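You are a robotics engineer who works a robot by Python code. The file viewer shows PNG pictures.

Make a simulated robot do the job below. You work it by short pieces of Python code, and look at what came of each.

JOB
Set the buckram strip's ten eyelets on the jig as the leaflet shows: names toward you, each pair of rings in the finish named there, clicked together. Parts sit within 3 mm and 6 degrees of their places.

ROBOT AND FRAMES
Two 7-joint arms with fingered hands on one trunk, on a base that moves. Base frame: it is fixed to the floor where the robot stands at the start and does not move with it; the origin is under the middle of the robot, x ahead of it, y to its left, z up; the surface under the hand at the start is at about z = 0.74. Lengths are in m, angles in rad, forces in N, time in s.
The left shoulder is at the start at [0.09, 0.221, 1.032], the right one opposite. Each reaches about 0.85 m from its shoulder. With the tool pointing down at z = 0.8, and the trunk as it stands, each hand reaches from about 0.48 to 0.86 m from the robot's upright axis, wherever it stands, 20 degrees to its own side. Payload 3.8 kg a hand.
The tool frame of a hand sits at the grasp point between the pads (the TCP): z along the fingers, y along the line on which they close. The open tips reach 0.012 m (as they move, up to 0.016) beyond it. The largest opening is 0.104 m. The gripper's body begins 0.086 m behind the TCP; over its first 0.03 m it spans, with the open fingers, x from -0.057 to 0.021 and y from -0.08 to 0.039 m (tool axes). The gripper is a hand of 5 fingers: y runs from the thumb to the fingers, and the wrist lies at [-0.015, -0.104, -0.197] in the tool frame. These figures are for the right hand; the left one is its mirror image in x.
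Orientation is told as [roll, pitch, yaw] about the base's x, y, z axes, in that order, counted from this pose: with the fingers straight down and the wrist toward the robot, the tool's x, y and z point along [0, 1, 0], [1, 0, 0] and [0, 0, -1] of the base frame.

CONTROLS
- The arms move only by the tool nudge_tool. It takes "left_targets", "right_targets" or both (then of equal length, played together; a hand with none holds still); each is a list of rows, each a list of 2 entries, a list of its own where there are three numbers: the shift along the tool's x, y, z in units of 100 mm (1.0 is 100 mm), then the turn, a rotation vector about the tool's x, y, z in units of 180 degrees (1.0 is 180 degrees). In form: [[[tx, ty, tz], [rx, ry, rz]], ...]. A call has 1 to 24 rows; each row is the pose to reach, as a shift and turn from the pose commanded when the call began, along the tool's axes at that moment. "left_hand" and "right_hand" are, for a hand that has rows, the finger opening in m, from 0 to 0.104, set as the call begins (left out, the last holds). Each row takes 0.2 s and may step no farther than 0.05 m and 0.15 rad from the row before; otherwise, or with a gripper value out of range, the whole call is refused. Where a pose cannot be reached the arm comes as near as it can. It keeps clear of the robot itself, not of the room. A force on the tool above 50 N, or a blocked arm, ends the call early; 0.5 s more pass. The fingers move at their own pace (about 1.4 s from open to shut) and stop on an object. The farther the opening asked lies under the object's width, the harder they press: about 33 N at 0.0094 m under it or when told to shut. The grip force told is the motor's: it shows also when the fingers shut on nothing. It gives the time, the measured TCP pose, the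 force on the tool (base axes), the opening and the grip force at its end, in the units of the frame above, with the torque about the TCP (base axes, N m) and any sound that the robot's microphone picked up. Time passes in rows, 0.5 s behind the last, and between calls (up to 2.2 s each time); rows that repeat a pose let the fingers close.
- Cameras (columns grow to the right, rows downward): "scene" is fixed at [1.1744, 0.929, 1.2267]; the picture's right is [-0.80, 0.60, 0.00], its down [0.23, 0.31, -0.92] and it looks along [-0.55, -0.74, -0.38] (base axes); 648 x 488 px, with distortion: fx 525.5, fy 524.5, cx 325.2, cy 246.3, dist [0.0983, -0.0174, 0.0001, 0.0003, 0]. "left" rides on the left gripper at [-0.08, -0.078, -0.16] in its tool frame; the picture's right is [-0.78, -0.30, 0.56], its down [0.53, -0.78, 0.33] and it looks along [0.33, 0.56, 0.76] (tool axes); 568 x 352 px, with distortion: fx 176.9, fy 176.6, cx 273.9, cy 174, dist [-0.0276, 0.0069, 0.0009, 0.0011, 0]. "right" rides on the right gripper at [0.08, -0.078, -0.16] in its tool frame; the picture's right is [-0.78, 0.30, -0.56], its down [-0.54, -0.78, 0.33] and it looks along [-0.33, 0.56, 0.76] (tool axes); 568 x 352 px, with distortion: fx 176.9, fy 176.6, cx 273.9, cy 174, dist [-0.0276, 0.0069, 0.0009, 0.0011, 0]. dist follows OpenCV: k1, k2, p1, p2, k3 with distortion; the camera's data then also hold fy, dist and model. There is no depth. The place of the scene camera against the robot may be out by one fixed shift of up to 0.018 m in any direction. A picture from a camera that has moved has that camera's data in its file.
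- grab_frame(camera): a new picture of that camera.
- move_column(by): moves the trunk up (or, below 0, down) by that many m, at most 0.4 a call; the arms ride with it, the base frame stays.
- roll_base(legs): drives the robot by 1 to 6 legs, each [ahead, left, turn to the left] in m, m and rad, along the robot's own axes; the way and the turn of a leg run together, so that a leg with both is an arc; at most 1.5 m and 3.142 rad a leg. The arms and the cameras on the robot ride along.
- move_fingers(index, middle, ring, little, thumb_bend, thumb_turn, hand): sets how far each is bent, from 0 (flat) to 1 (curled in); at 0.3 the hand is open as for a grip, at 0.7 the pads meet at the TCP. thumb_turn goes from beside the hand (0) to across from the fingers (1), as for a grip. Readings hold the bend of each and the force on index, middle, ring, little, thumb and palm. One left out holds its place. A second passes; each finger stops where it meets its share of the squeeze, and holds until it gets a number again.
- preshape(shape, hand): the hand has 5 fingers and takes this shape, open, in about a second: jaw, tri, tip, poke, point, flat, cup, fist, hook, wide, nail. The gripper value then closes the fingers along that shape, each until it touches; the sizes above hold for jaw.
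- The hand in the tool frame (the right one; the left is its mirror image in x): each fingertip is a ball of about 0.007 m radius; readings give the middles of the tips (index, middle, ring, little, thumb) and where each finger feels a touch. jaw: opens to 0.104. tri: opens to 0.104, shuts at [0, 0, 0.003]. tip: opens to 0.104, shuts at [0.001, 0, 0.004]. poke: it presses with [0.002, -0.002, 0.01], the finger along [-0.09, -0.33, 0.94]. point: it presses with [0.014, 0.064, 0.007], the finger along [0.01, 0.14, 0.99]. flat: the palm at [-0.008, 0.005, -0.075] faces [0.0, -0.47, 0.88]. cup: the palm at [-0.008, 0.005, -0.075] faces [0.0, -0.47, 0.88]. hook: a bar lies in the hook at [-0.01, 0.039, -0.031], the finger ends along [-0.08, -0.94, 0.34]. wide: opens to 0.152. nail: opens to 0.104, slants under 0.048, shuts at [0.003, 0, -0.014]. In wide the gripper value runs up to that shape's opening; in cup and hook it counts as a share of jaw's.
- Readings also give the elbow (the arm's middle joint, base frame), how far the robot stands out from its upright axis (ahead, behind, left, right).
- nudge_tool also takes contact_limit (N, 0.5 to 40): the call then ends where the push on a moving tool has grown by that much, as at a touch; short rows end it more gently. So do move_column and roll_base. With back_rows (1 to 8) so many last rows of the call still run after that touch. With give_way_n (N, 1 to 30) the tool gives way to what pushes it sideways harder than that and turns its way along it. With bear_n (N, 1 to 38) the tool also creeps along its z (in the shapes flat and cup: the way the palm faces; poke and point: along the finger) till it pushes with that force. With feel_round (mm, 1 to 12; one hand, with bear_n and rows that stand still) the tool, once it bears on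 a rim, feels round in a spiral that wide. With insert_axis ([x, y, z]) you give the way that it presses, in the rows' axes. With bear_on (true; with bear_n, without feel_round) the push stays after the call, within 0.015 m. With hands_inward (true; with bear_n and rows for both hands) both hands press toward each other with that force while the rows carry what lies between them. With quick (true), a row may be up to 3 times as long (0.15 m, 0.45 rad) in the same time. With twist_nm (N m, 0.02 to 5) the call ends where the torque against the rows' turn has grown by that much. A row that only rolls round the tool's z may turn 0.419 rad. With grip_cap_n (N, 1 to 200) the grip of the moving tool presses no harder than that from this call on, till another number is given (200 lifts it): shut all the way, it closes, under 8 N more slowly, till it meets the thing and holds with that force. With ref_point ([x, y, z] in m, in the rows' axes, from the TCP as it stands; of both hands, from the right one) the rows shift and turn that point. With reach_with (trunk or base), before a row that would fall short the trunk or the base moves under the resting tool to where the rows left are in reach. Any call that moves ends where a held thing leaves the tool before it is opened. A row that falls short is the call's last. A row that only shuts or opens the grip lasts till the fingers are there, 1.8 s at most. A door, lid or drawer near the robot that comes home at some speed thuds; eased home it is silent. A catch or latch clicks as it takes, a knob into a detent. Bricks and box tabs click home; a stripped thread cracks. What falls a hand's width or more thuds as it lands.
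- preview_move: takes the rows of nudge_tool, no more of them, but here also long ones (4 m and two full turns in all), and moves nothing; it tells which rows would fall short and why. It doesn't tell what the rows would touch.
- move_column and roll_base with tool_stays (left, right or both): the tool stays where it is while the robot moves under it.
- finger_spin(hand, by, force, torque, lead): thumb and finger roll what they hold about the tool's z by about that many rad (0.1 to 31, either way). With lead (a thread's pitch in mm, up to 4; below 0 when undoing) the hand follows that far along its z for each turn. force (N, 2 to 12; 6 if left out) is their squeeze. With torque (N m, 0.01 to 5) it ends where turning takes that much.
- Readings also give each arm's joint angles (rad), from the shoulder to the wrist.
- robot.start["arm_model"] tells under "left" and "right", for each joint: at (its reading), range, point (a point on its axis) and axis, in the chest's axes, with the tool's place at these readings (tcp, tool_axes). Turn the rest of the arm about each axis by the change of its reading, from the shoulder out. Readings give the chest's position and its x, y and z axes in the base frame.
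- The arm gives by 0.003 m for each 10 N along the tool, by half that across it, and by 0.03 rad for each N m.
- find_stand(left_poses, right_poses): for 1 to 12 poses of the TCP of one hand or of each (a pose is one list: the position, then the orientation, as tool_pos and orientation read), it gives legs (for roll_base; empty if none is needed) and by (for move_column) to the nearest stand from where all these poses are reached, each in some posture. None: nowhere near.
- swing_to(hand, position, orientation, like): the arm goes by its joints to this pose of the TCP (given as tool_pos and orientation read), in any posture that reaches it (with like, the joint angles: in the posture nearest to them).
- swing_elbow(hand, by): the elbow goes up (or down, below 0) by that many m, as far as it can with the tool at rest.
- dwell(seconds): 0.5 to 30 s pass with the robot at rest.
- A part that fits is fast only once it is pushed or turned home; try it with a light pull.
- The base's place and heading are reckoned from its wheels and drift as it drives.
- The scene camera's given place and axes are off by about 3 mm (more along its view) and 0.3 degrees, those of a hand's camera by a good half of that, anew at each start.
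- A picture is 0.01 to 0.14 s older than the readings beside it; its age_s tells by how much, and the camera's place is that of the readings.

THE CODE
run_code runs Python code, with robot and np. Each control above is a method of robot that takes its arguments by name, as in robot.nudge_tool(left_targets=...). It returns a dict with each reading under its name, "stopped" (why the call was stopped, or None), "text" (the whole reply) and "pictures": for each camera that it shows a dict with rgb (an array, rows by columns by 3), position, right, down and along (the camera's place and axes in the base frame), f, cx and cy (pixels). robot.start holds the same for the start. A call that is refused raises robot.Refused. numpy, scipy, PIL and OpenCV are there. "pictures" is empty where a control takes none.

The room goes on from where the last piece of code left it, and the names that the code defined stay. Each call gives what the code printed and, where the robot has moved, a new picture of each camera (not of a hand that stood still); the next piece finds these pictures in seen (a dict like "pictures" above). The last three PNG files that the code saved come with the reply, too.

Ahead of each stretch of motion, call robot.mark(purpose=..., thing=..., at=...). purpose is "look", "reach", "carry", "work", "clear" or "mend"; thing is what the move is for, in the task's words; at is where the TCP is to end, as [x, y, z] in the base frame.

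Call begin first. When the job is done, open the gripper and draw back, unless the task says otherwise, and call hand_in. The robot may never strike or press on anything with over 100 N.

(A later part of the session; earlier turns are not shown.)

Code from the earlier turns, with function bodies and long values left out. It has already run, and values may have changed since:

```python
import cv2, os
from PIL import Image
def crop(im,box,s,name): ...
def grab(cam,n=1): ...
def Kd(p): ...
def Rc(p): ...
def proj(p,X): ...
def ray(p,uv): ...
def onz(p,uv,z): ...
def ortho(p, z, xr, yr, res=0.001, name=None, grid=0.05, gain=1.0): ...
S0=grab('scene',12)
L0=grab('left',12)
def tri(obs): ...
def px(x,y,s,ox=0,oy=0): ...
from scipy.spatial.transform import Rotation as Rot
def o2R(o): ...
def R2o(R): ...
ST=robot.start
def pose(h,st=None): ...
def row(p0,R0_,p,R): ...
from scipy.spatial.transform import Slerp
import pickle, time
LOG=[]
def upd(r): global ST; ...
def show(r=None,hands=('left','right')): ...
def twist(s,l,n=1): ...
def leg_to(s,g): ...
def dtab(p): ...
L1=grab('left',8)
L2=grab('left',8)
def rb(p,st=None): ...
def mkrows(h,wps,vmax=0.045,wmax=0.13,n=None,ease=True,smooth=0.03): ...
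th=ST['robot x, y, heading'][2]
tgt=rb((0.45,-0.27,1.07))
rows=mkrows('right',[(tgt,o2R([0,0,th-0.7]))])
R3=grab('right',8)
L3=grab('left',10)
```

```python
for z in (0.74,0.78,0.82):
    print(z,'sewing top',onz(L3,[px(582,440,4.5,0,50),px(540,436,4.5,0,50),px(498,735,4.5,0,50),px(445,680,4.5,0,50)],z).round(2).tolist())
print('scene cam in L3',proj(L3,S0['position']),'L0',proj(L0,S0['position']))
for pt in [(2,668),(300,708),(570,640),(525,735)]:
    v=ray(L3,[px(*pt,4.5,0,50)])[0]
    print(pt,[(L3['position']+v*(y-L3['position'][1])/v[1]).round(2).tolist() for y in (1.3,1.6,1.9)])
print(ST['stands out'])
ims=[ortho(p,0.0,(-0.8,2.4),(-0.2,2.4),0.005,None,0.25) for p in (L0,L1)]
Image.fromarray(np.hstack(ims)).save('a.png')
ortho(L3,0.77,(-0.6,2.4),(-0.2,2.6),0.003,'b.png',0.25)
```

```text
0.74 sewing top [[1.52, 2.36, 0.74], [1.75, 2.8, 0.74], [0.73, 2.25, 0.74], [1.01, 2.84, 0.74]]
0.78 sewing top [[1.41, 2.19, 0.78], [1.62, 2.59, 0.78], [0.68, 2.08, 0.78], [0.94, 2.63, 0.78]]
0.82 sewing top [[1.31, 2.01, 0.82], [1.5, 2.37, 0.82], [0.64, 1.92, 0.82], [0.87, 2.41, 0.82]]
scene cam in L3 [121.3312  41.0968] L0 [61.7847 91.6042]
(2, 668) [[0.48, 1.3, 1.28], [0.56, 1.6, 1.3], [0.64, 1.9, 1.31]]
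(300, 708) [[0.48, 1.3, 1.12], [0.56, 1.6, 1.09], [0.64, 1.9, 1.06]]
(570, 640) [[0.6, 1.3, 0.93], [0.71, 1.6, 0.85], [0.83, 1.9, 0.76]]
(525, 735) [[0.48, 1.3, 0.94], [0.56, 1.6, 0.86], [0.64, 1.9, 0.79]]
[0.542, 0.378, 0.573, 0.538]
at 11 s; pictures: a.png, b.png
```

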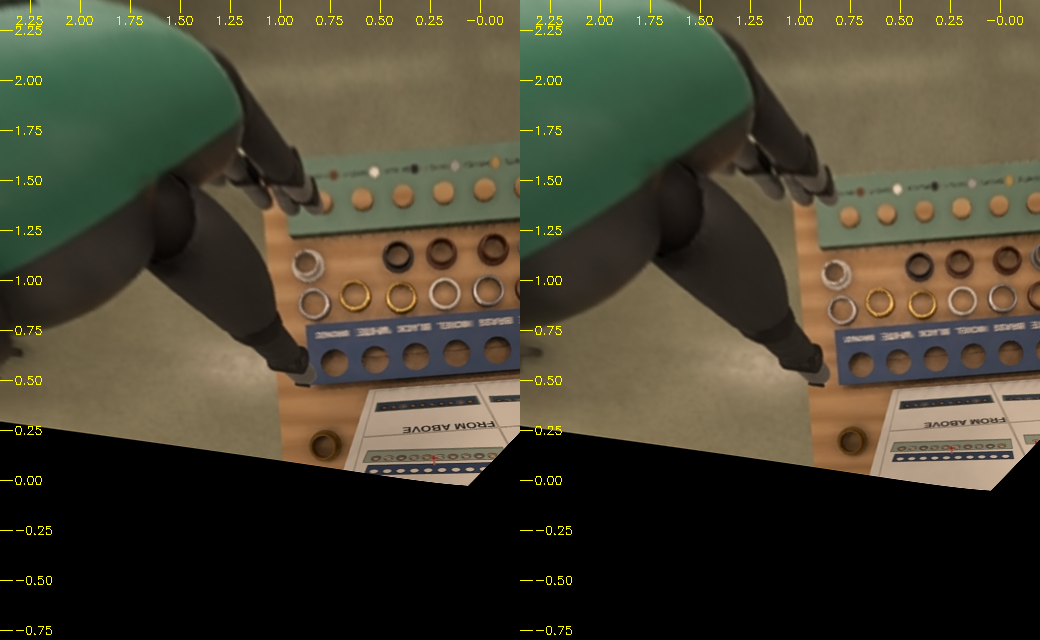

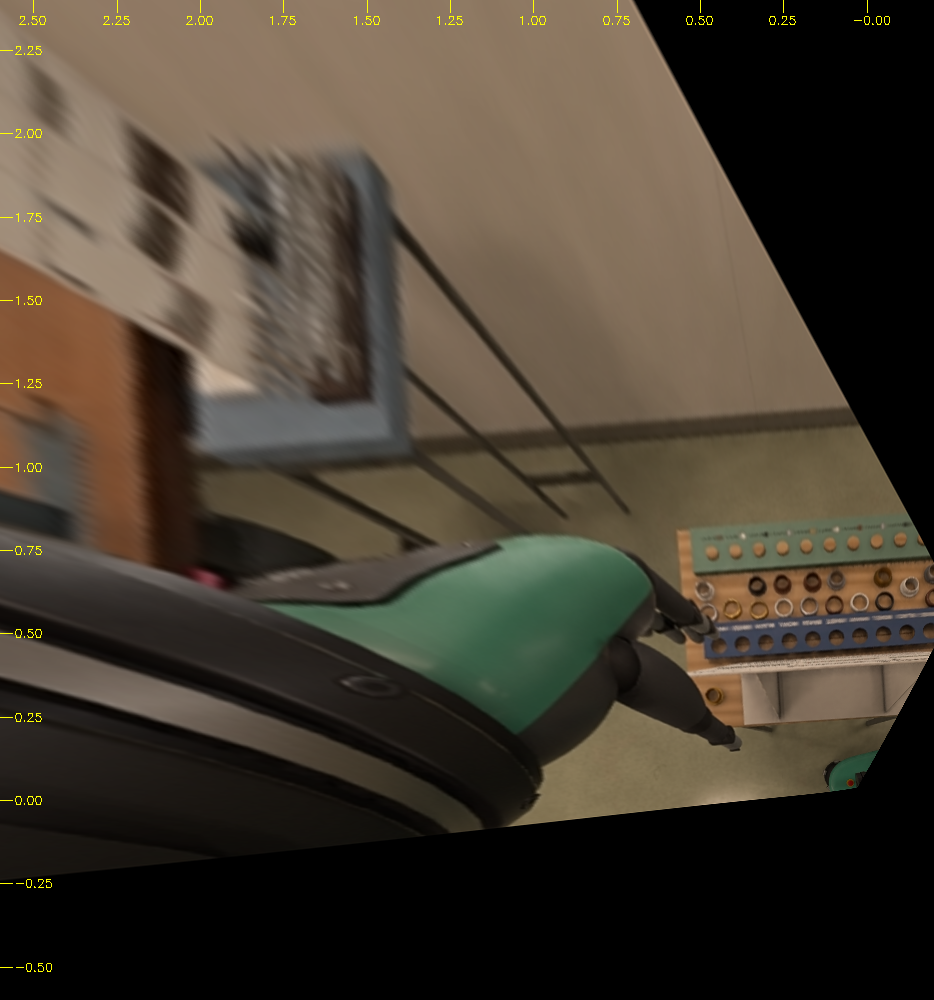

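```python
A=0.077
BL=np.array([0.225,0.545]); FL=np.array([0.835,0.593])
def facing(c,head,d): return (c[0]-d*np.cos(head),c[1]-d*np.sin(head),head)
s=ST['robot x, y, heading']
g1=facing(BL,A,0.35); g2=facing(BL,A-np.pi/2,0.38); g3=facing(BL+0.45*(FL-BL),A-np.pi/2,0.38)
legs=[]
for g in (g1,g2,g3):
    l=leg_to(s,g); pts=twist(s,l,6); print(np.round(l,3),np.round(pts[-1],3),np.round([dtab(np.array(q[:2])) for q in pts],2)); s=pts[-1]; legs.append(l)
robot.mark(purpose='reach',thing='the eyelets, from the working side of the bench (round its left end)',at=[0.84,0.17,1.06])
r=upd(robot.roll_base(legs=legs)); show()
L4=grab('left',8); R4=grab('right',8); S4=grab('scene',4)
ims=[ortho(p,0.0,(-0.4,2.6),(-1.2,2.0),0.0045,None,0.25) for p in (L4,R4)]
Image.fromarray(np.hstack(ims)).save('a.png')
```

```text
[ 0.124  0.737 -0.171] [-0.124  0.518  0.077] [0.39 0.38 0.38 0.37 0.35 0.33]
[-0.024  0.573 -1.571] [ 0.196  0.924 -1.494] [0.34 0.35 0.36 0.37 0.38 0.38]
[-0.     0.275  0.   ] [ 0.47   0.945 -1.494] [0.38 0.38 0.38 0.38 0.38 0.38]
t 20.9 stopped None base [0.4693, 0.9722, -1.417]
  left [0.9131, 0.566, 1.0748] [0.002, -0.001, -1.422] F [0.7, 0.4, -0.2] gap 0.1036 grip 0.1 elbow [0.9865, 0.8726, 1.0185] q [1.398, 1.302, -0.237, 1.922, 1.421, -1.874, 0.422]
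  right [0.2587, 0.4854, 1.0693] [0.001, 0.001, -2.124] F [-0.5, -0.1, 0.1] gap 0.1037 grip 0.1 elbow [0.0268, 0.6997, 1.1276] q [2.573, 1.131, -1.56, 2.107, -1.646, 2.012, -1.628]
at 21 s; pictures: scene, right, left, a.png
```

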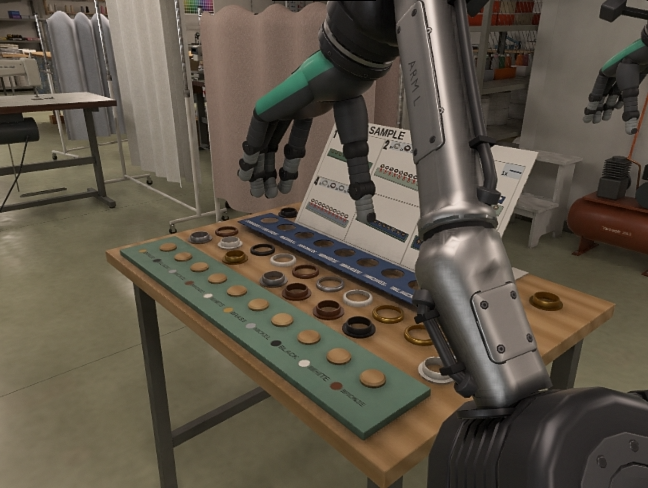

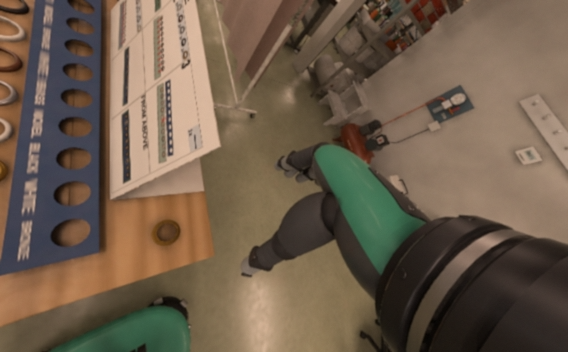

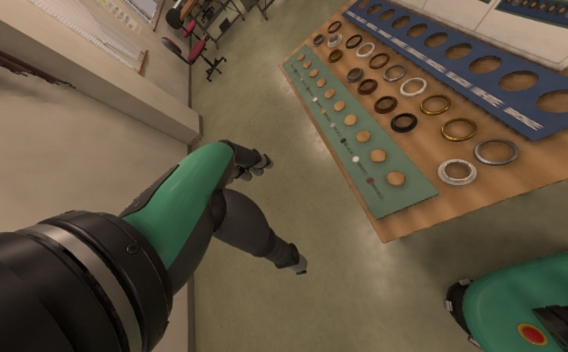

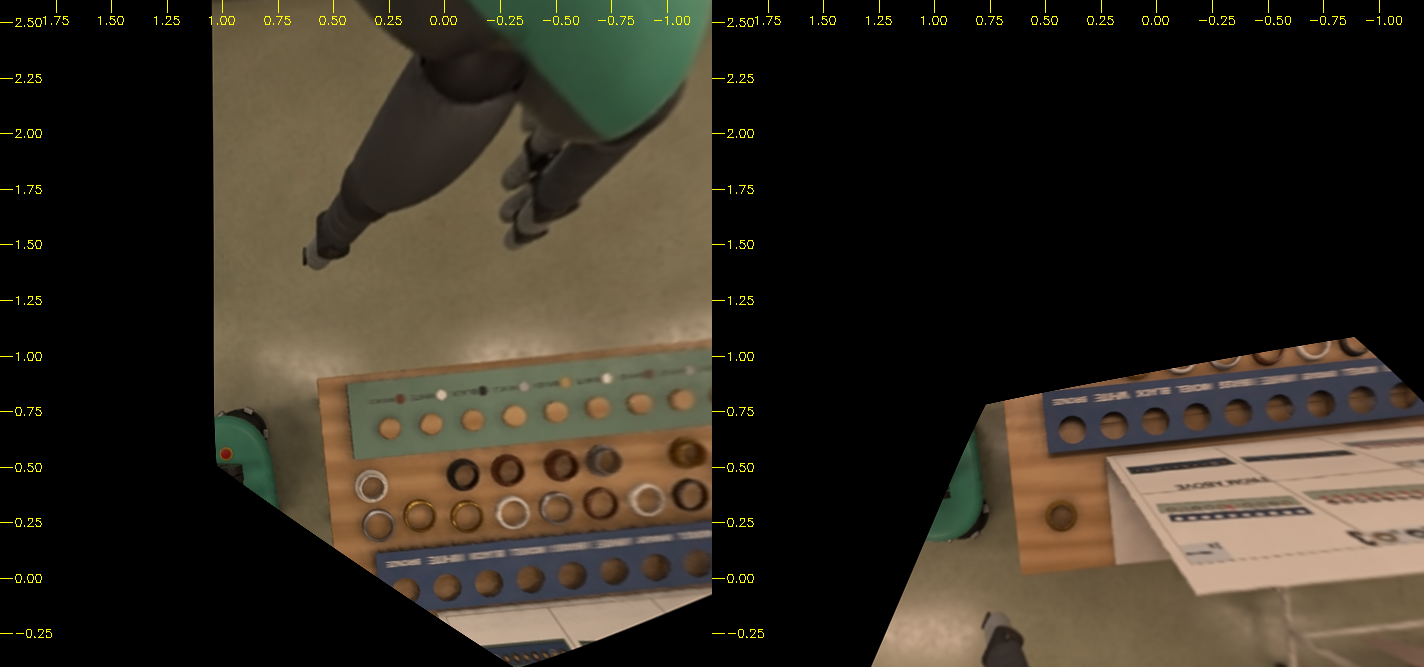

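```python
crop(S0['rgb'],(395,315,495,395),13,'a.png')
crop(L4['rgb'],(360,105,540,205),8,'b.png')
crop(S0['rgb'],(300,290,400,395),10,'c.png')
print('corner FL',onz(L4,[(383.5,243.5)],0.75),'BL',onz(R4,[(214,258)],0.75),'brass',onz(R4,[(166,232)],0.757))
```

```text
corner FL [[0.8501 0.6103 0.75  ]] BL [[0.2315 0.5538 0.75  ]] brass [[0.3353 0.4792 0.757 ]]
at 21 s; pictures: a.png, b.png, c.png
```

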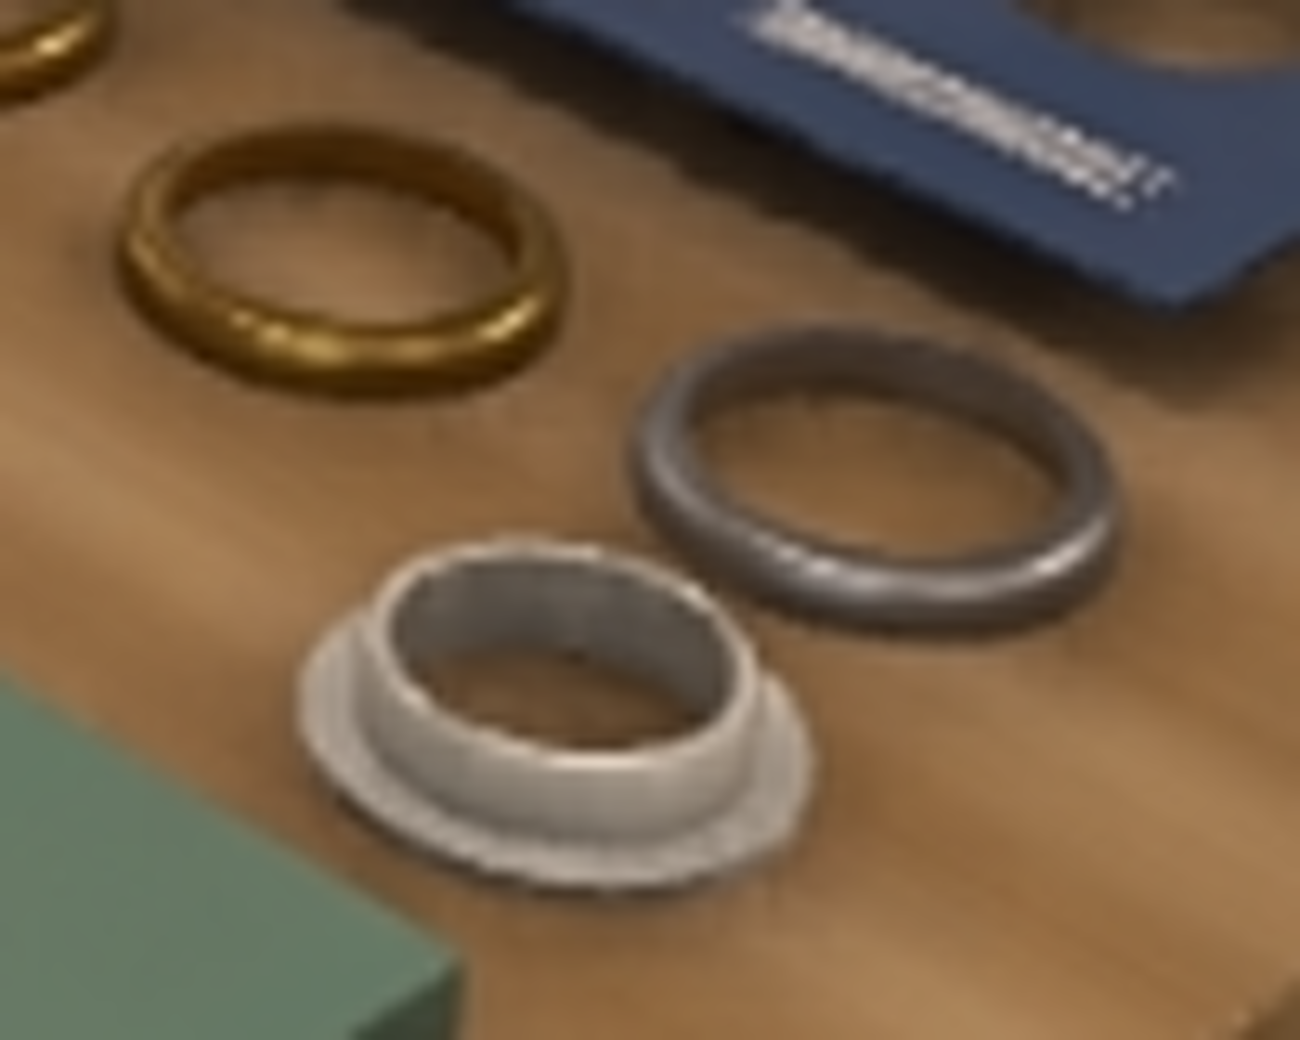

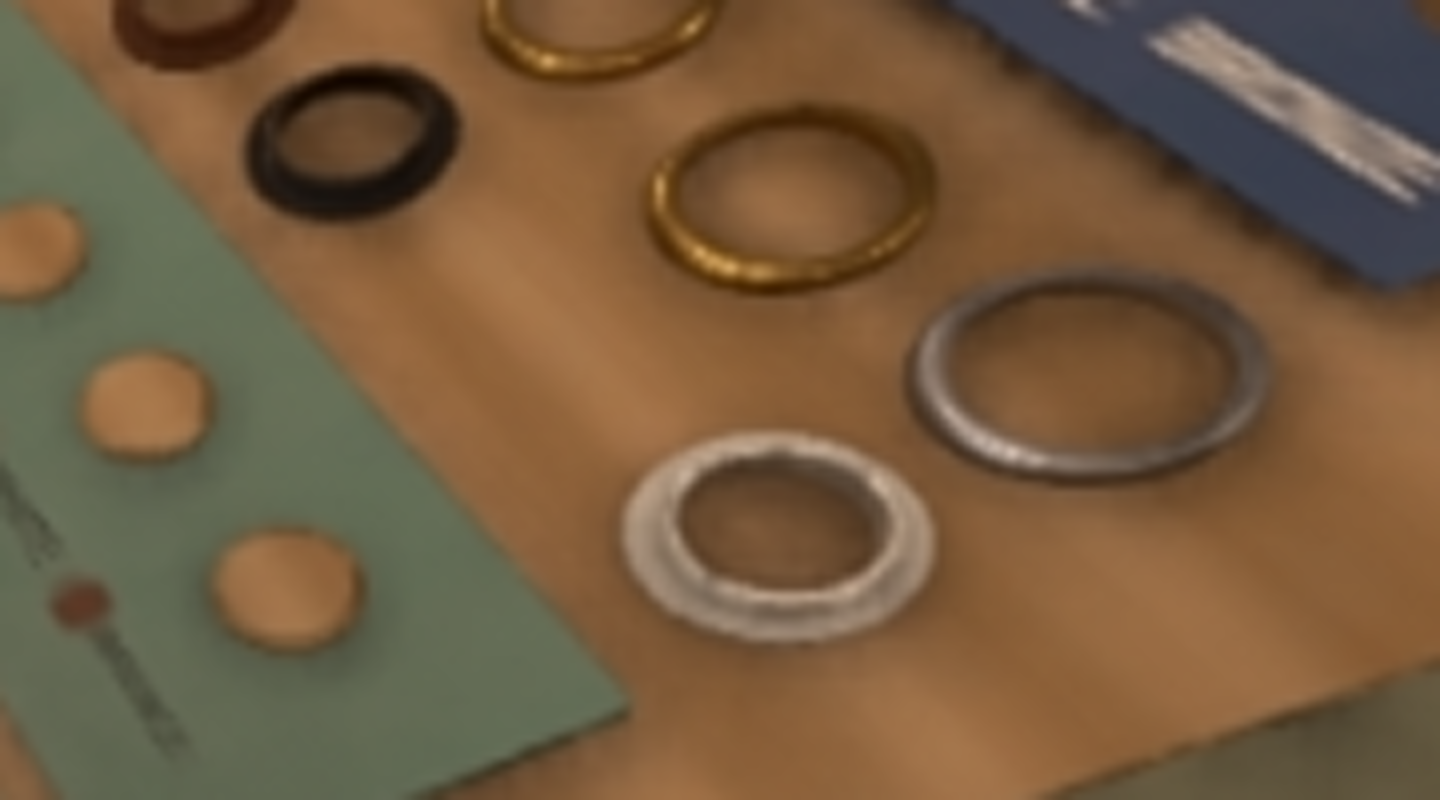

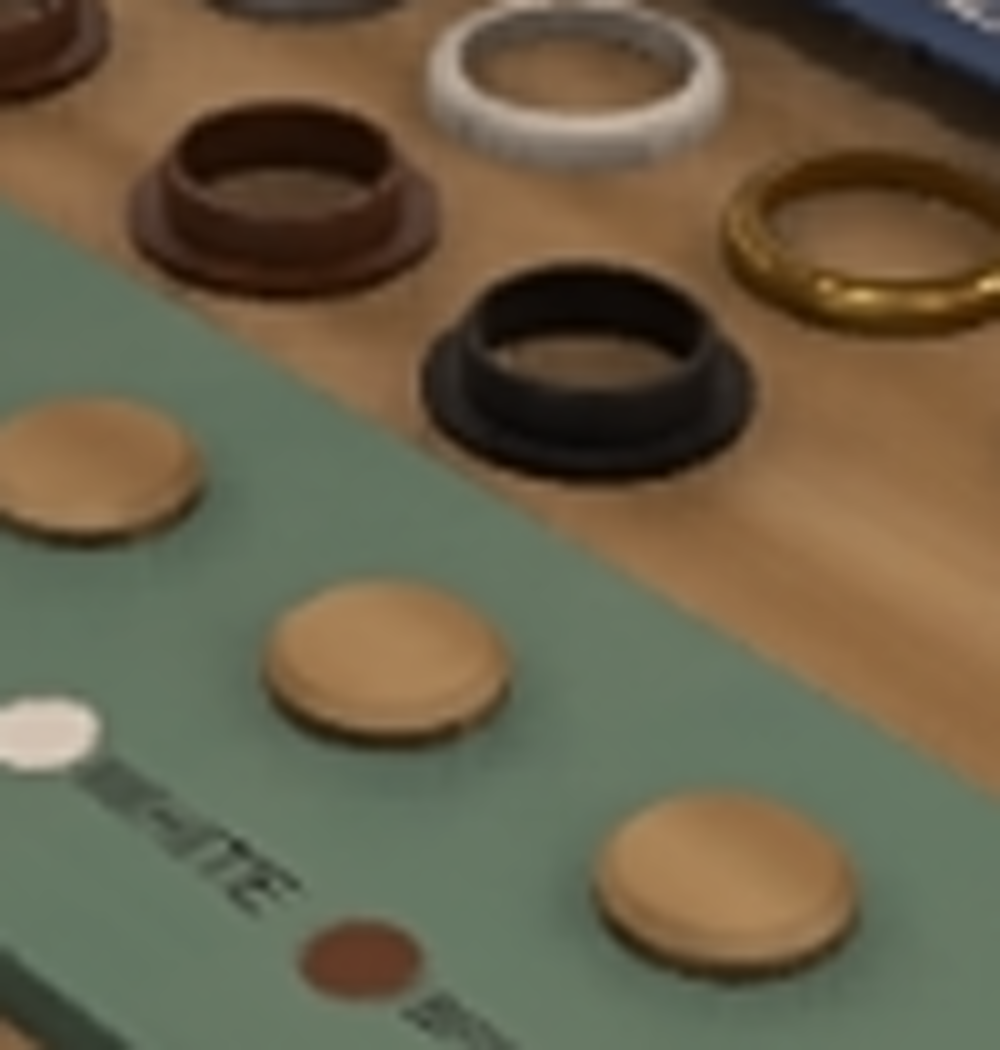

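```python
from scipy.ndimage import gaussian_filter
DIM={'barrel':dict(Rf=0.028,tf=0.0025,ro=0.021,ri=0.0188,H=0.0145),
     'cap':dict(Ro=0.028,h1=0.005,h=0.008,c=0.0025,ri=0.0218),
     'peg':dict(Rp=0.018,h1=0.003,h=0.006,c=0.003),
     'disc':dict(R=0.009),'hole':dict(R=0.023,t=0.002)}
def profile(kind,d):
    if kind=='barrel': return [(d['Rf'],0),(d['Rf'],d['tf']),(d['ro'],d['tf']),(d['ro'],d['H']),(d['ri'],d['H']),(d['ri'],0)]
    if kind=='cap': return [(d['Ro'],0),(d['Ro'],d['h1']),(d['Ro']-d['c'],d['h']),(d['ri'],d['h']),(d['ri'],0)]
    if kind=='peg': return [(d['Rp'],0),(d['Rp'],d['h1']),(d['Rp']-d['c'],d['h']),(0,d['h'])]
    if kind=='disc': return [(d['R'],0),(0,0)]
    if kind=='hole': return [(d['R'],0),(0,0)]
def cast(o,v,prof):
    # o: origin in object frame, v: (N,3) rays. returns surface id (-1 none) and hit point
    tb=np.full(len(v),np.inf); idx=np.full(len(v),-1)
    for k,((r0,z0),(r1,z1)) in enumerate(zip(prof[:-1],prof[1:])):
        if abs(z1-z0)<1e-7:
            t=(z0-o[2])/v[:,2]; r=np.hypot(o[0]+t*v[:,0],o[1]+t*v[:,1])
            ok=(r>=min(r0,r1))&(r<=max(r0,r1))&(t>0)&(t<tb); tb[ok]=t[ok]; idx[ok]=k
        else:
            m=(r1-r0)/(z1-z0); a0=r0+m*(o[2]-z0); b0=m*v[:,2]
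            A=v[:,0]**2+v[:,1]**2-b0**2; B=o[0]*v[:,0]+o[1]*v[:,1]-a0*b0; C=o[0]**2+o[1]**2-a0**2
            D=B*B-A*C; sq=np.sqrt(np.maximum(D,0))
            for sg in (-1,1):
                t=(-B+sg*sq)/A; z=o[2]+t*v[:,2]
                ok=(D>0)&(z>=min(z0,z1))&(z<=max(z0,z1))&(t>0)&(t<tb); tb[ok]=t[ok]; idx[ok]=k
    tb=np.where(idx<0,(0-o[2])/v[:,2],tb)
    return idx,o+v*tb[:,None]
class View:
    def __init__(s,p,kind,c,Rm=np.eye(3),margin=0.005,ss=4,sig=None,mask=None,d=None,harm=2):
        s.p=p; s.kind=kind; s.ss=ss; s.harm=harm
        prof=profile(kind,d or DIM[kind]); rm=max(q[0] for q in prof)+margin; zm=max(q[1] for q in prof)
        a=np.linspace(0,2*np.pi,40)
        pts=[np.c_[(q[0]+margin)*np.cos(a),(q[0]+margin)*np.sin(a),np.full(40,q[1])] for q in prof]
        uv=proj(p,np.vstack(pts)@Rm.T+c)
        H,W=p['rgb'].shape[:2]
        s.x0,s.y0=np.maximum(np.floor(uv.min(0)).astype(int)-3,0); s.x1=min(int(uv[:,0].max())+5,W); s.y1=min(int(uv[:,1].max())+5,H)
        s.ok=uv.min()>-500 and s.x1-s.x0>6 and s.y1-s.y0>6
        if not s.ok: return
        if (s.x1-s.x0)*(s.y1-s.y0)>3500: s.ss=ss=3
        m=np.zeros((H,W),np.uint8); cv2.fillConvexPoly(m,cv2.convexHull(np.round(uv).astype(np.int32)),1); full=m.sum()
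        m[:2]=0;m[-2:]=0;m[:,:2]=0;m[:,-2:]=0
        if mask is not None: m=m*(~mask)
        s.m=m[s.y0:s.y1,s.x0:s.x1]>0; s.frac=s.m.sum()/max(cv2.contourArea(cv2.convexHull(uv.astype(np.float32))),1)
        xs=s.x0+(np.arange((s.x1-s.x0)*ss)+0.5)/ss-0.5; ys=s.y0+(np.arange((s.y1-s.y0)*ss)+0.5)/ss-0.5
        g=np.stack(np.meshgrid(xs,ys),-1); s.shape=g.shape[:2]
        g=g+(np.random.RandomState(0).rand(*g.shape)-0.5)/ss
        s.v=ray(p,g.reshape(-1,2)); s.o=np.array(p['position'],float)
        im=p.get('f32',p['rgb'].astype(np.float32))
        s.Y=(im[s.y0:s.y1,s.x0:s.x1][s.m]/255.)**1.5*255
        s.sig=sig or p.get('sig',0.75)
        s.ok=s.m.sum()>40
    def res(s,c,Rm=np.eye(3),d=None,img=False,sig=None):
        prof=profile(s.kind,d or DIM[s.kind])
        idx,X=cast(Rm.T@(s.o-c),s.v@Rm,prof)
        r=np.hypot(X[:,0],X[:,1])+1e-9; ca=X[:,0]/r; sa=X[:,1]/r
        Rout=prof[0][0]; cols=[]
        out=(idx<0)&(r>=Rout*0.9); ins=(idx<0)&~out
        e=np.exp(-np.abs(r-Rout)/0.004)
        cols+=[out*1.,out*X[:,0]*30,out*X[:,1]*30]
        if s.kind in('barrel','cap','peg'): cols+=[out*e,out*e*ca,out*e*sa]
        if prof[-1][0]>0: cols+=[ins*1.,ins*X[:,0]*30,ins*X[:,1]*30,ins*(r*40)**2]
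        for k in range(len(prof)-1):
            m=idx==k
            if prof[k+1][0]==0: cols+=[m*1.,m*X[:,0]*30,m*X[:,1]*30]
            else:
                cols+=[m*1.,m*ca,m*sa]
                if s.harm>1: cols+=[m*(ca*ca-sa*sa),m*2*ca*sa]
        B=np.stack(cols,-1).astype(np.float32).reshape(s.shape[0]//s.ss,s.ss,s.shape[1]//s.ss,s.ss,-1).mean((1,3))
        sg=sig or s.sig
        B=gaussian_filter(B,(sg,sg,0),mode='nearest')[s.m].astype(float)
        co=np.linalg.solve(B.T@B+1e-3*np.eye(B.shape[1]),B.T@s.Y)
        R_=B@co-s.Y
        if img: return R_
        return R_.ravel()
def gn(f,x0,steps,iters=8,scale=10.,prior=None,verbose=False):
    x=np.array(x0,float); steps=np.array(steps,float)
    cost=lambda r:np.sum(np.sqrt(1+(r/scale)**2)-1)
    r=f(x); c=cost(r)
    for it in range(iters):
        J=np.stack([(f(x+np.eye(len(x))[i]*steps[i])-f(x-np.eye(len(x))[i]*steps[i]))/2 for i in range(len(x))],1)
        w=1/np.sqrt(1+(r/scale)**2); Hh=J.T@(J*w[:,None]); dx=-np.linalg.solve(Hh+1e-4*np.trace(Hh)/len(x)*np.eye(len(x)),J.T@(w*r))
        best=None
        for al in (2.0,1.0,0.4):
            xn=x+np.clip(al*dx,-10,10)*steps; rn=f(xn); cn=cost(rn)
            if best is None or cn<best[0]: best=(cn,xn,rn,al)
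        if best[0]>=c: break
        c,x,r=best[:3]
        if np.abs(best[3]*dx).max()<0.08: break
    return x,float(np.sqrt(np.mean(r**2)))
def fit(p,kind,c,free='xy',dims=(),mask=None,Rm=np.eye(3),rounds=2,margin=0.005,harm=2,fsig=False):
    c=np.array(c,float); d=dict(DIM[kind]); ax=['xyz'.index(a) for a in free]; ps=p if isinstance(p,list) else [p]
    ms=mask if isinstance(mask,list) else [mask]*len(ps); sg=ps[0].get('sig',0.75)
    for k in range(rounds):
        Vs=[View(q,kind,c,Rm,mask=m,d=d,margin=margin,harm=harm) for q,m in zip(ps,ms)]; Vs=[V for V in Vs if V.ok]
        if not Vs: return None
        def un(x):
            cc=c.copy(); cc[ax]=x[:len(ax)]; dd=dict(d); dd.update({n:x[len(ax)+i] for i,n in enumerate(dims)}); return cc,dd,(x[-1] if fsig else None)
        def f(x):
            cc,dd,s_=un(x); return np.concatenate([V.res(cc,Rm,dd,sig=s_) for V in Vs])
        x,e=gn(f,list(c[ax])+[d[n] for n in dims]+([sg] if fsig else []),[0.0003]*len(ax)+[0.0002]*len(dims)+([0.05] if fsig else []))
        c0=c; c,d,s_=un(x); sg=s_ or sg
        if np.linalg.norm(c-c0)<0.0008: break
    return dict(c=c,d=d,e=e,frac=min(V.frac for V in Vs),sig=sg)
def draw(p,items,box,s,name,gain=1.0):
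    x0,y0,x1,y1=box
    im=cv2.resize(np.clip(p['rgb'][y0:y1,x0:x1]*float(gain),0,255).astype(np.uint8),None,fx=s,fy=s,interpolation=cv2.INTER_CUBIC)
    a=np.linspace(0,2*np.pi,48,endpoint=False)
    for it in items:
        kind,c=it[:2]; d=it[2] if len(it)>2 and it[2] else DIM[kind]; Rm=it[3] if len(it)>3 else np.eye(3)
        for j,(r,z) in enumerate(profile(kind,d)):
            if r==0: continue
            uv=(proj(p,np.c_[r*np.cos(a),r*np.sin(a),np.full(48,z)]@Rm.T+c)-[x0,y0]+0.5)*s-0.5
            for q in uv:
                if abs(q).max()<5000: cv2.circle(im,(int(round(q[0])),int(round(q[1]))),1,[(0,255,255),(255,0,255),(255,255,0),(0,255,0),(255,0,0),(0,0,255)][j],-1)
    if name: Image.fromarray(im).save(name)
    return im
t=time.time()
its=[]
for kind,uv,dims in [('barrel',(438,371),('Rf','tf','ro','ri','H')),('barrel',(358.7,329.5),('Rf','tf','ro','ri','H')),('barrel',(328,312),('Rf','tf','ro','ri','H')),
                     ('cap',(462.5,353.5),('Ro','h1','h','c','ri')),('cap',(421.3,336.5),('Ro','h1','h','c','ri')),('cap',(357.5,299.5),('Ro','h1','h','c','ri')),
                     ('peg',(372.5,379.5),('Rp','h1','h','c')),('peg',(338.5,357.5),('Rp','h1','h','c'))]:
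    c=onz(S0,[uv],0.76 if kind=='peg' else 0.75)[0]
    c=fit(S0,kind,c)['c']; F=fit(S0,kind,c,dims=dims,fsig=True,rounds=1)
    print(kind,F['c'],{k:round(v*1000,1) for k,v in F['d'].items()},round(F['e'],1),round(F['sig'],2)); its.append((kind,F['c'],F['d']))
print(time.time()-t)
draw(S0,its,(300,280,495,400),7,'a.png')
```

```text
barrel [0.6442 0.4988 0.75  ] {'Rf': np.float64(27.6), 'tf': np.float64(4.6), 'ro': np.float64(19.8), 'ri': np.float64(18.8), 'H': np.float64(12.4)} 12.0 0.51
barrel [0.6622 0.3384 0.75  ] {'Rf': np.float64(28.7), 'tf': np.float64(3.0), 'ro': np.float64(21.5), 'ri': np.float64(19.7), 'H': np.float64(13.5)} 4.4 0.42
barrel [0.668  0.2599 0.75  ] {'Rf': np.float64(28.8), 'tf': np.float64(2.9), 'ro': np.float64(21.7), 'ri': np.float64(19.3), 'H': np.float64(12.9)} 4.4 0.45
cap [0.5772 0.4897 0.75  ] {'Ro': np.float64(26.2), 'h1': np.float64(4.5), 'h': np.float64(7.9), 'c': np.float64(-0.5), 'ri': np.float64(23.1)} 8.0 0.57
cap [0.5934 0.4177 0.75  ] {'Ro': np.float64(28.0), 'h1': np.float64(6.7), 'h': np.float64(8.7), 'c': np.float64(2.3), 'ri': np.float64(23.9)} 7.2 0.54
cap [0.5945 0.2544 0.75  ] {'Ro': np.float64(28.2), 'h1': np.float64(5.2), 'h': np.float64(7.5), 'c': np.float64(2.1), 'ri': np.float64(22.9)} 5.8 0.5
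peg [0.7455 0.4673 0.76  ] {'Rp': np.float64(18.7), 'h1': np.float64(3.8), 'h': np.float64(7.6), 'c': np.float64(3.4)} 3.4 0.61
peg [0.7506 0.3953 0.76  ] {'Rp': np.float64(18.8), 'h1': np.float64(3.6), 'h': np.float64(7.3), 'c': np.float64(3.5)} 3.8 0.55
16.328667163848877
at 21 s; pictures: a.png
```

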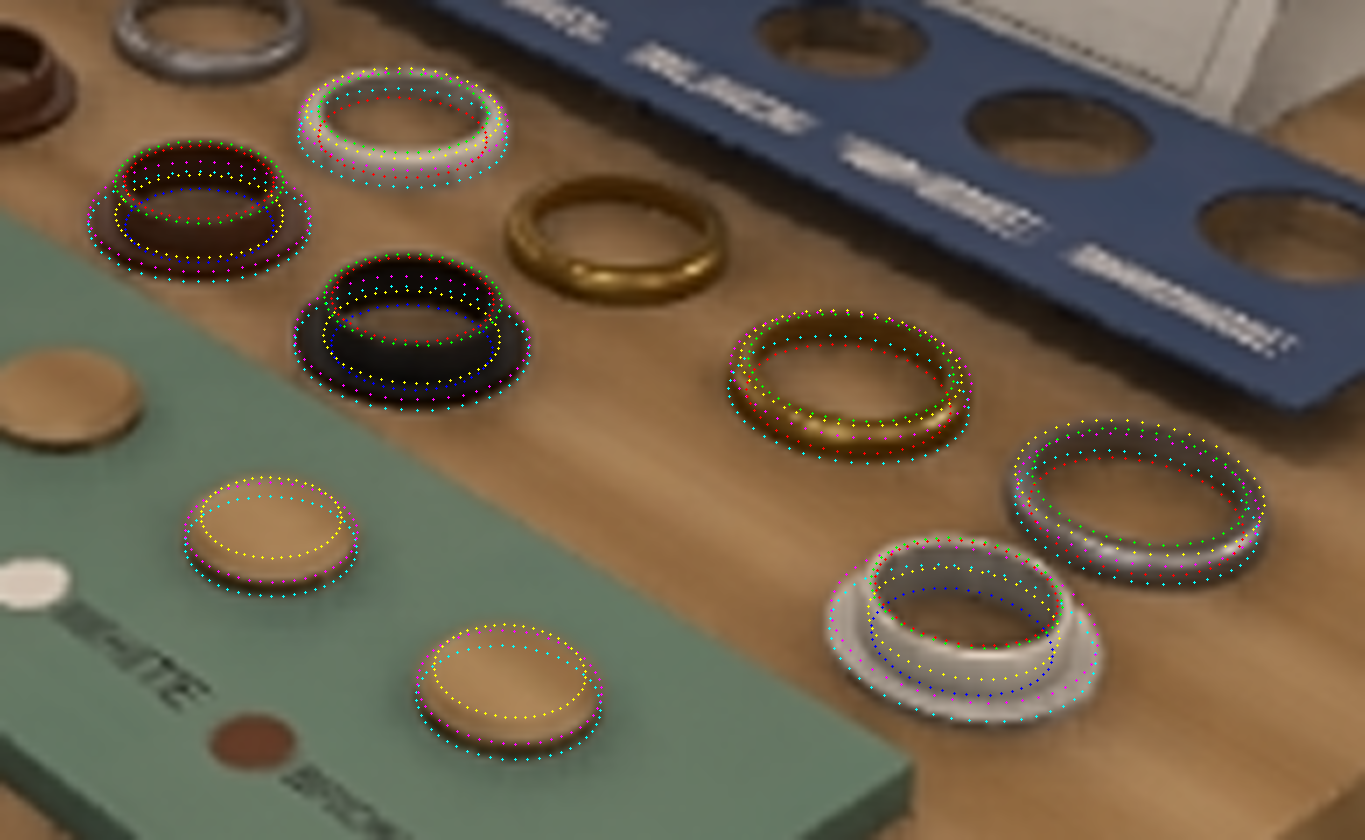

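```python
DIM['barrel']=dict(Rf=0.0284,tf=0.0028,ro=0.0217,ri=0.0195,H=0.013)
DIM['cap']=dict(Ro=0.0282,h1=0.0052,h=0.0078,c=0.0022,ri=0.0228)
DIM['peg']=dict(Rp=0.0188,h1=0.0037,h=0.0073,c=0.0034)
ZT=0.75
F=fit(R4,'barrel',[0.3353,0.4792,ZT]); print(F); cb=F['c']
print('leaflet',onz(R4,[(205,190),(110,199)],0.755))
tgt=np.array([cb[0],cb[1]+0.003,ZT+0.065]); Rt=o2R([0,0,-1.85])
rows=mkrows('right',[((0.32,0.50,0.93),o2R([0,0,-1.95])),(tgt,Rt)])
pv=robot.preview_move(right_targets=rows)['text']; print(len(rows),pv)
if pv.startswith('every'):
    robot.mark(purpose='reach',thing='brass barrel ring beside the leaflet',at=[float(cb[0]),float(cb[1]),ZT+0.018])
    r=upd(robot.preshape(shape='tri',hand='right')); print(r['right_fingertips'],r['right_bend'])
    rows=mkrows('right',[((0.32,0.50,0.93),o2R([0,0,-1.95])),(tgt,Rt)])
    r=upd(robot.nudge_tool(right_targets=rows,right_hand=0.058)); show(hands=['right']); print(r['right_fingertips'],r['right_bend'])
```

```text
{'c': array([0.3353, 0.4792, 0.75  ]), 'd': {'Rf': 0.0284, 'tf': 0.0028, 'ro': 0.0217, 'ri': 0.0195, 'H': 0.013}, 'e': 2.8744474711292436, 'frac': np.float64(1.0670474232011529), 'sig': 0.75}
leaflet [[0.247  0.3827 0.755 ]
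 [0.4365 0.4011 0.755 ]]
8 every row is in reach
right fingertips at the last pose, as now bent (base frame): [[0.327, 0.425, 0.812], [0.311, 0.429, 0.811], [0.294, 0.433, 0.815], [0.281, 0.44, 0.834], [0.354, 0.539, 0.813]]
[[0.008, 0.058, 0.0026], [-0.0094, 0.0594, 0.0042], [-0.0247, -0.0067, -0.0531], [-0.0366, -0.0089, -0.0561], [0.0001, -0.0591, 0.0018]] [0.31, 0.3, 0.94, 0.92, 0.3, 0.97]
t 23.9 stopped None base [0.4692, 0.9723, -1.417]
  right [0.3363, 0.4836, 0.8149] [-0.002, 0.002, -1.851] F [-0.7, 1.0, 0.6] gap 0.0577 grip 0.0 elbow [0.0353, 0.6637, 1.061] q [2.119, 1.117, -1.904, 2.41, -2.206, 1.532, -1.377]
[[0.0089, 0.0359, 0.004], [-0.0086, 0.0362, 0.0044], [-0.0251, -0.0072, -0.0553], [-0.0364, -0.0087, -0.0627], [-0.0004, -0.0365, 0.0037]] [0.48, 0.48, 0.95, 0.96, 0.48, 1.0]
at 24 s; pictures: scene, right
```

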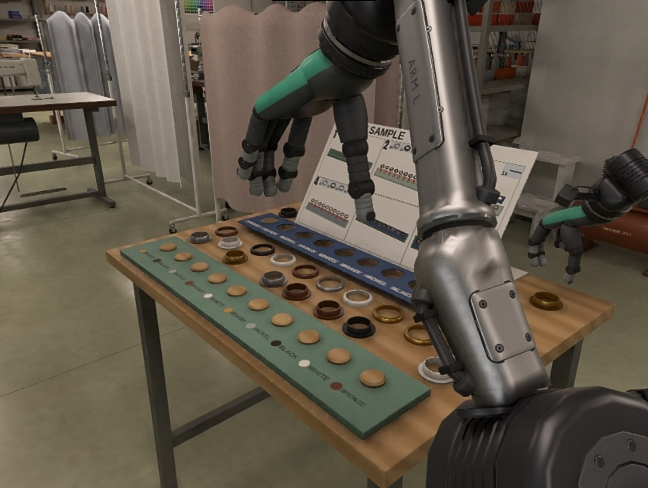

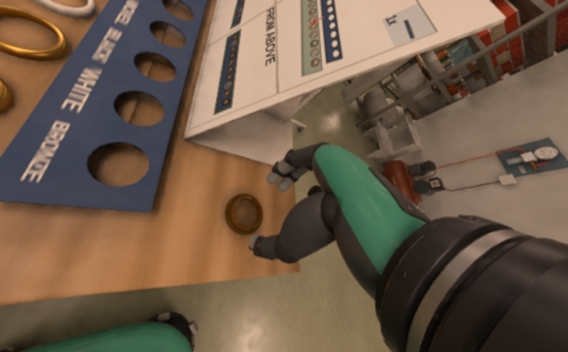

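```python
R5=grab('right',10)
def ballmask(p,h,st=None,r=0.0105,up=0.03):
    st=st or ST; p0,R_=pose(h,st); m=np.zeros(p['rgb'].shape[:2],np.uint8)
    tips=np.array(st[h+'_fingertips'])
    rs=np.random.RandomState(1).randn(150,3); rs/=np.linalg.norm(rs,axis=1,keepdims=True)
    for i,t_ in enumerate(tips):
        if t_[2]<-0.03: continue
        d=np.array([0,np.sign(t_[1])*0.35,-1.]); d/=np.linalg.norm(d)
        pts=np.vstack([t_+rs*r,t_+d*up+rs*(r+0.004)])@R_.T+p0
        cv2.fillConvexPoly(m,cv2.convexHull(np.round(proj(p,pts)).astype(np.int32)),1)
    return m>0
m5=ballmask(R5,'right')
F=fit(R5,'barrel',cb,mask=m5); print('z fixed',F)
F2=fit([R5,R4],'barrel',F['c'],free='xyz',mask=[m5,None]); print('stereo',F2)
F3=fit(R5,'barrel',F2['c'],dims=('Rf','ro','ri','H','tf'),mask=m5,fsig=True); print('dims',F3)
im=draw(R5,[('barrel',F['c'])],(205,150,325,270),9,None,1.5)
p0,R_=pose('right')
for t_ in ST['right_fingertips']:
    q=(proj(R5,p0+R_@np.array(t_))-[205,150]+0.5)*9-0.5; cv2.circle(im,(int(q[0]),int(q[1])),4,(255,0,0),-1)
cs_,_=cv2.findContours(cv2.resize(m5[150:270,205:325].astype(np.uint8),None,fx=9,fy=9,interpolation=0),0,1); cv2.drawContours(im,cs_,-1,(255,255,255),1)
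Image.fromarray(im).save('a.png')
crop(R5['rgb'],(0,0,230,230),5,'b.png')
# strip holes in stereo for the height
for uv in [(118,165),(141,108),(155,67)]:
    c=onz(R5,[uv],0.763)[0]; a=fit(R5,'hole',c,dims=('R',),margin=0.004); b=fit([R5,R4],'hole',a['c'],free='xyz',dims=('R',),margin=0.004); print(b)
```

```text
z fixed {'c': array([0.3396, 0.4806, 0.75  ]), 'd': {'Rf': 0.0284, 'tf': 0.0028, 'ro': 0.0217, 'ri': 0.0195, 'H': 0.013}, 'e': 2.924096849147736, 'frac': np.float64(1.0113704218409791), 'sig': 0.75}
stereo {'c': array([0.3379, 0.4795, 0.7454]), 'd': {'Rf': 0.0284, 'tf': 0.0028, 'ro': 0.0217, 'ri': 0.0195, 'H': 0.013}, 'e': 2.9596911744796537, 'frac': np.float64(1.0129160344859274), 'sig': 0.75}
dims {'c': array([0.3397, 0.4808, 0.7454]), 'd': {'Rf': np.float64(0.02776331765496773), 'tf': np.float64(0.00759626681819247), 'ro': np.float64(0.02146430723130484), 'ri': np.float64(0.02062718937308221), 'H': np.float64(0.014115290352810471)}, 'e': 2.5664372090368968, 'frac': np.float64(1.0021466385296465), 'sig': np.float64(0.9751277820242951)}
{'c': array([0.484 , 0.4605, 0.7625]), 'd': {'R': np.float64(0.023207064908835607), 't': 0.002}, 'e': 8.370785629880158, 'frac': np.float64(1.0271477948443468), 'sig': 0.75}
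{'c': array([0.4915, 0.3894, 0.7614]), 'd': {'R': np.float64(0.02334317898641654), 't': 0.002}, 'e': 7.0514660071364865, 'frac': np.float64(1.0335428584202415), 'sig': 0.75}
{'c': array([0.4989, 0.3174, 0.7597]), 'd': {'R': np.float64(0.023528565281918355), 't': 0.002}, 'e': 5.935312984698464, 'frac': np.float64(1.0469462190409116), 'sig': 0.75}
at 24 s; pictures: a.png, b.png
```

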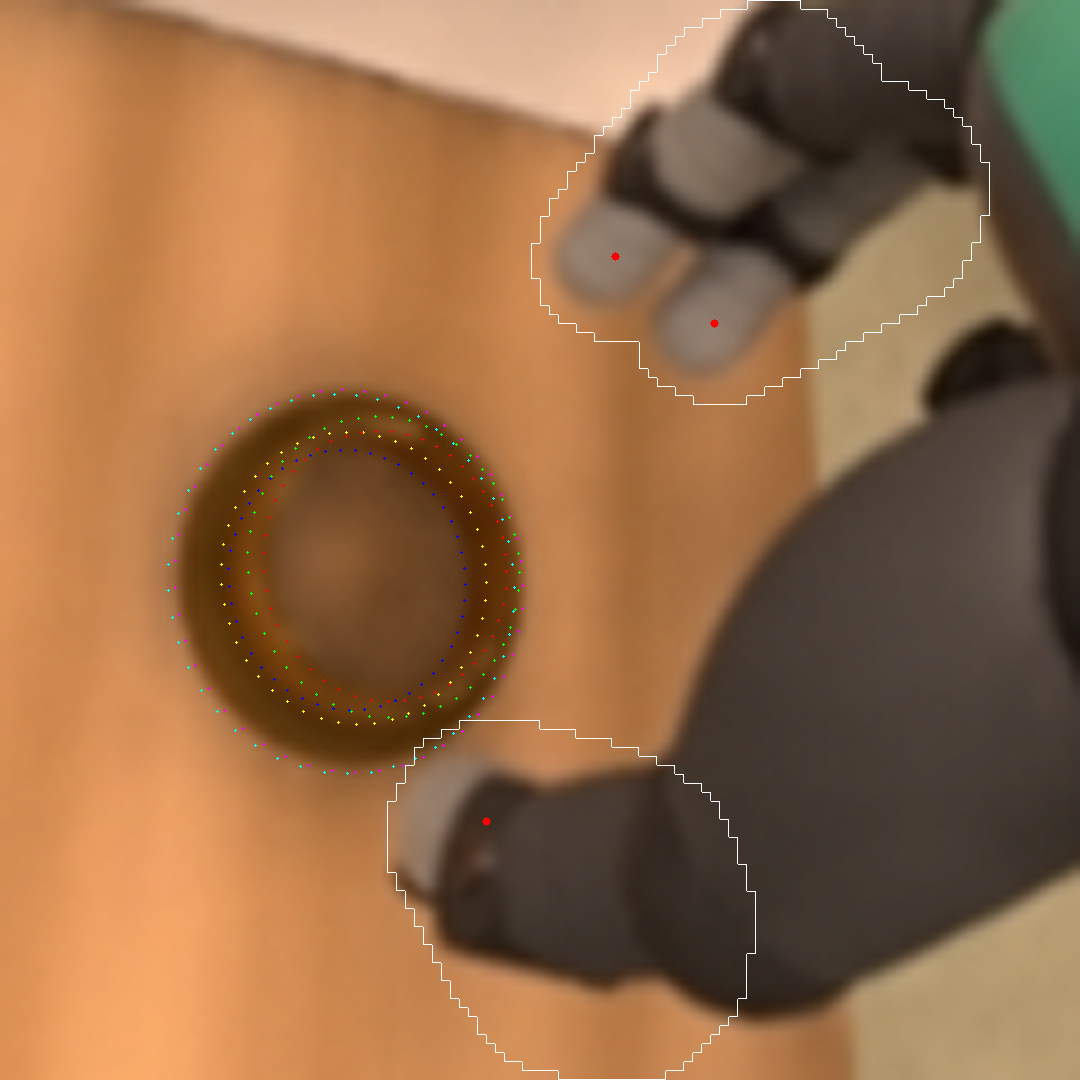

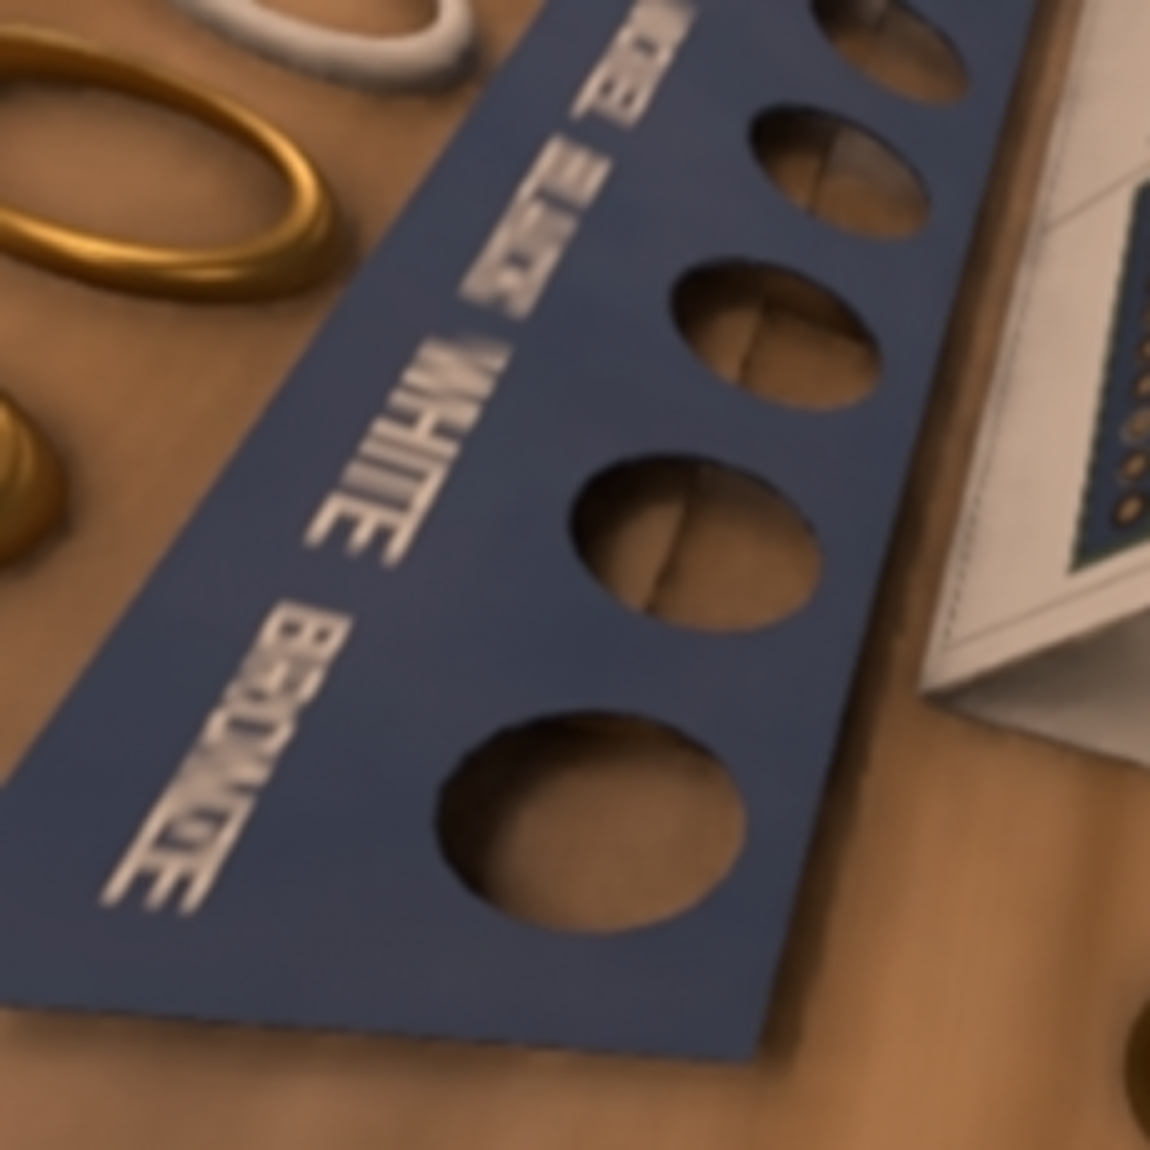

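```python
def go(h,wps,hand=None,**kw):
    mk={k:kw.pop(k) for k in ('vmax','wmax','n','ease') if k in kw}
    a={h+'_targets':mkrows(h,wps,**mk)}
    if hand is not None: a[h+'_hand']=float(hand)
    r=upd(robot.nudge_tool(**a,**kw))
    if r['stopped']: print('STOP:',r['stopped'])
    return r
def tipsw(h,st=None):
    p0,R_=pose(h,st); return (np.array((st or ST)[h+'_fingertips'])@R_.T+p0)[[0,1,4]]
def brief(h,tag=''):
    r=ST; print(tag,'t',r['time'],h,r[h+'_tool_pos'],r[h+'_orientation'],'F',r[h+'_ft_force'],'gap',r[h+'_finger_gap'],'grip',r[h+'_finger_force'],'ff',r[h+'_finger forces'])
    for l in r['text'].split('\n'):
        if not any(l.startswith(k+':') for k in LOG[0]) and not l.startswith('stops so far'): print('    |',l)
c=np.array([0.3382,0.4798])
go('right',[((c[0],c[1],0.772),Rt)],vmax=0.02); brief('right')
R6=grab('right',6)
go('right',[((c[0],c[1],0.752),Rt)],n=16,ease=False,contact_limit=2.5); brief('right'); print(tipsw('right'),ST['right_fingertips'])
R7=grab('right',6); m7=ballmask(R7,'right')
crop(R7['rgb'],(205,150,325,270),9,'a.png')
```

```text
t 25.2 right [0.3373, 0.4788, 0.7719] [-0.002, 0.0, -1.851] F [0.5, 0.3, 0.0] gap 0.0577 grip 0.0 ff [0.0, 0.0, 0.1, 0.1, 0.0, 0.0]
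    | right joints allow a turn about the tool's z of: [4.887, -1.047]
STOP: stopped in row 16 (right hand): the force on the tool changed by as much as was asked; the commanded pose now lies on the row's line, as far along as the tool got
 t 28.8 right [0.338, 0.4773, 0.7555] [0.004, 0.0, -1.852] F [-0.1, -1.1, 1.0] gap 0.0582 grip 0.1 ff [0.0, 0.0, 0.0, 0.0, 0.9, 0.1]
    | right_touch: [-, -, -, -, [0.0024, -0.0415, 0.0108]]
    | right joints allow a turn about the tool's z of: [4.887, -1.047]
    | stopped in row 16 (right hand): the force on the tool changed by as much as was asked; the commanded pose now lies on the row's line, as far along as the tool got
[[0.3366 0.4403 0.7515]
 [0.3197 0.4449 0.7511]
 [0.3478 0.5125 0.7518]] [[0.0089, 0.0359, 0.004], [-0.0086, 0.0362, 0.0044], [-0.0251, -0.0072, -0.0553], [-0.0364, -0.0087, -0.0627], [-0.0004, -0.0365, 0.0037]]
at 29 s; pictures: scene, right, a.png
```

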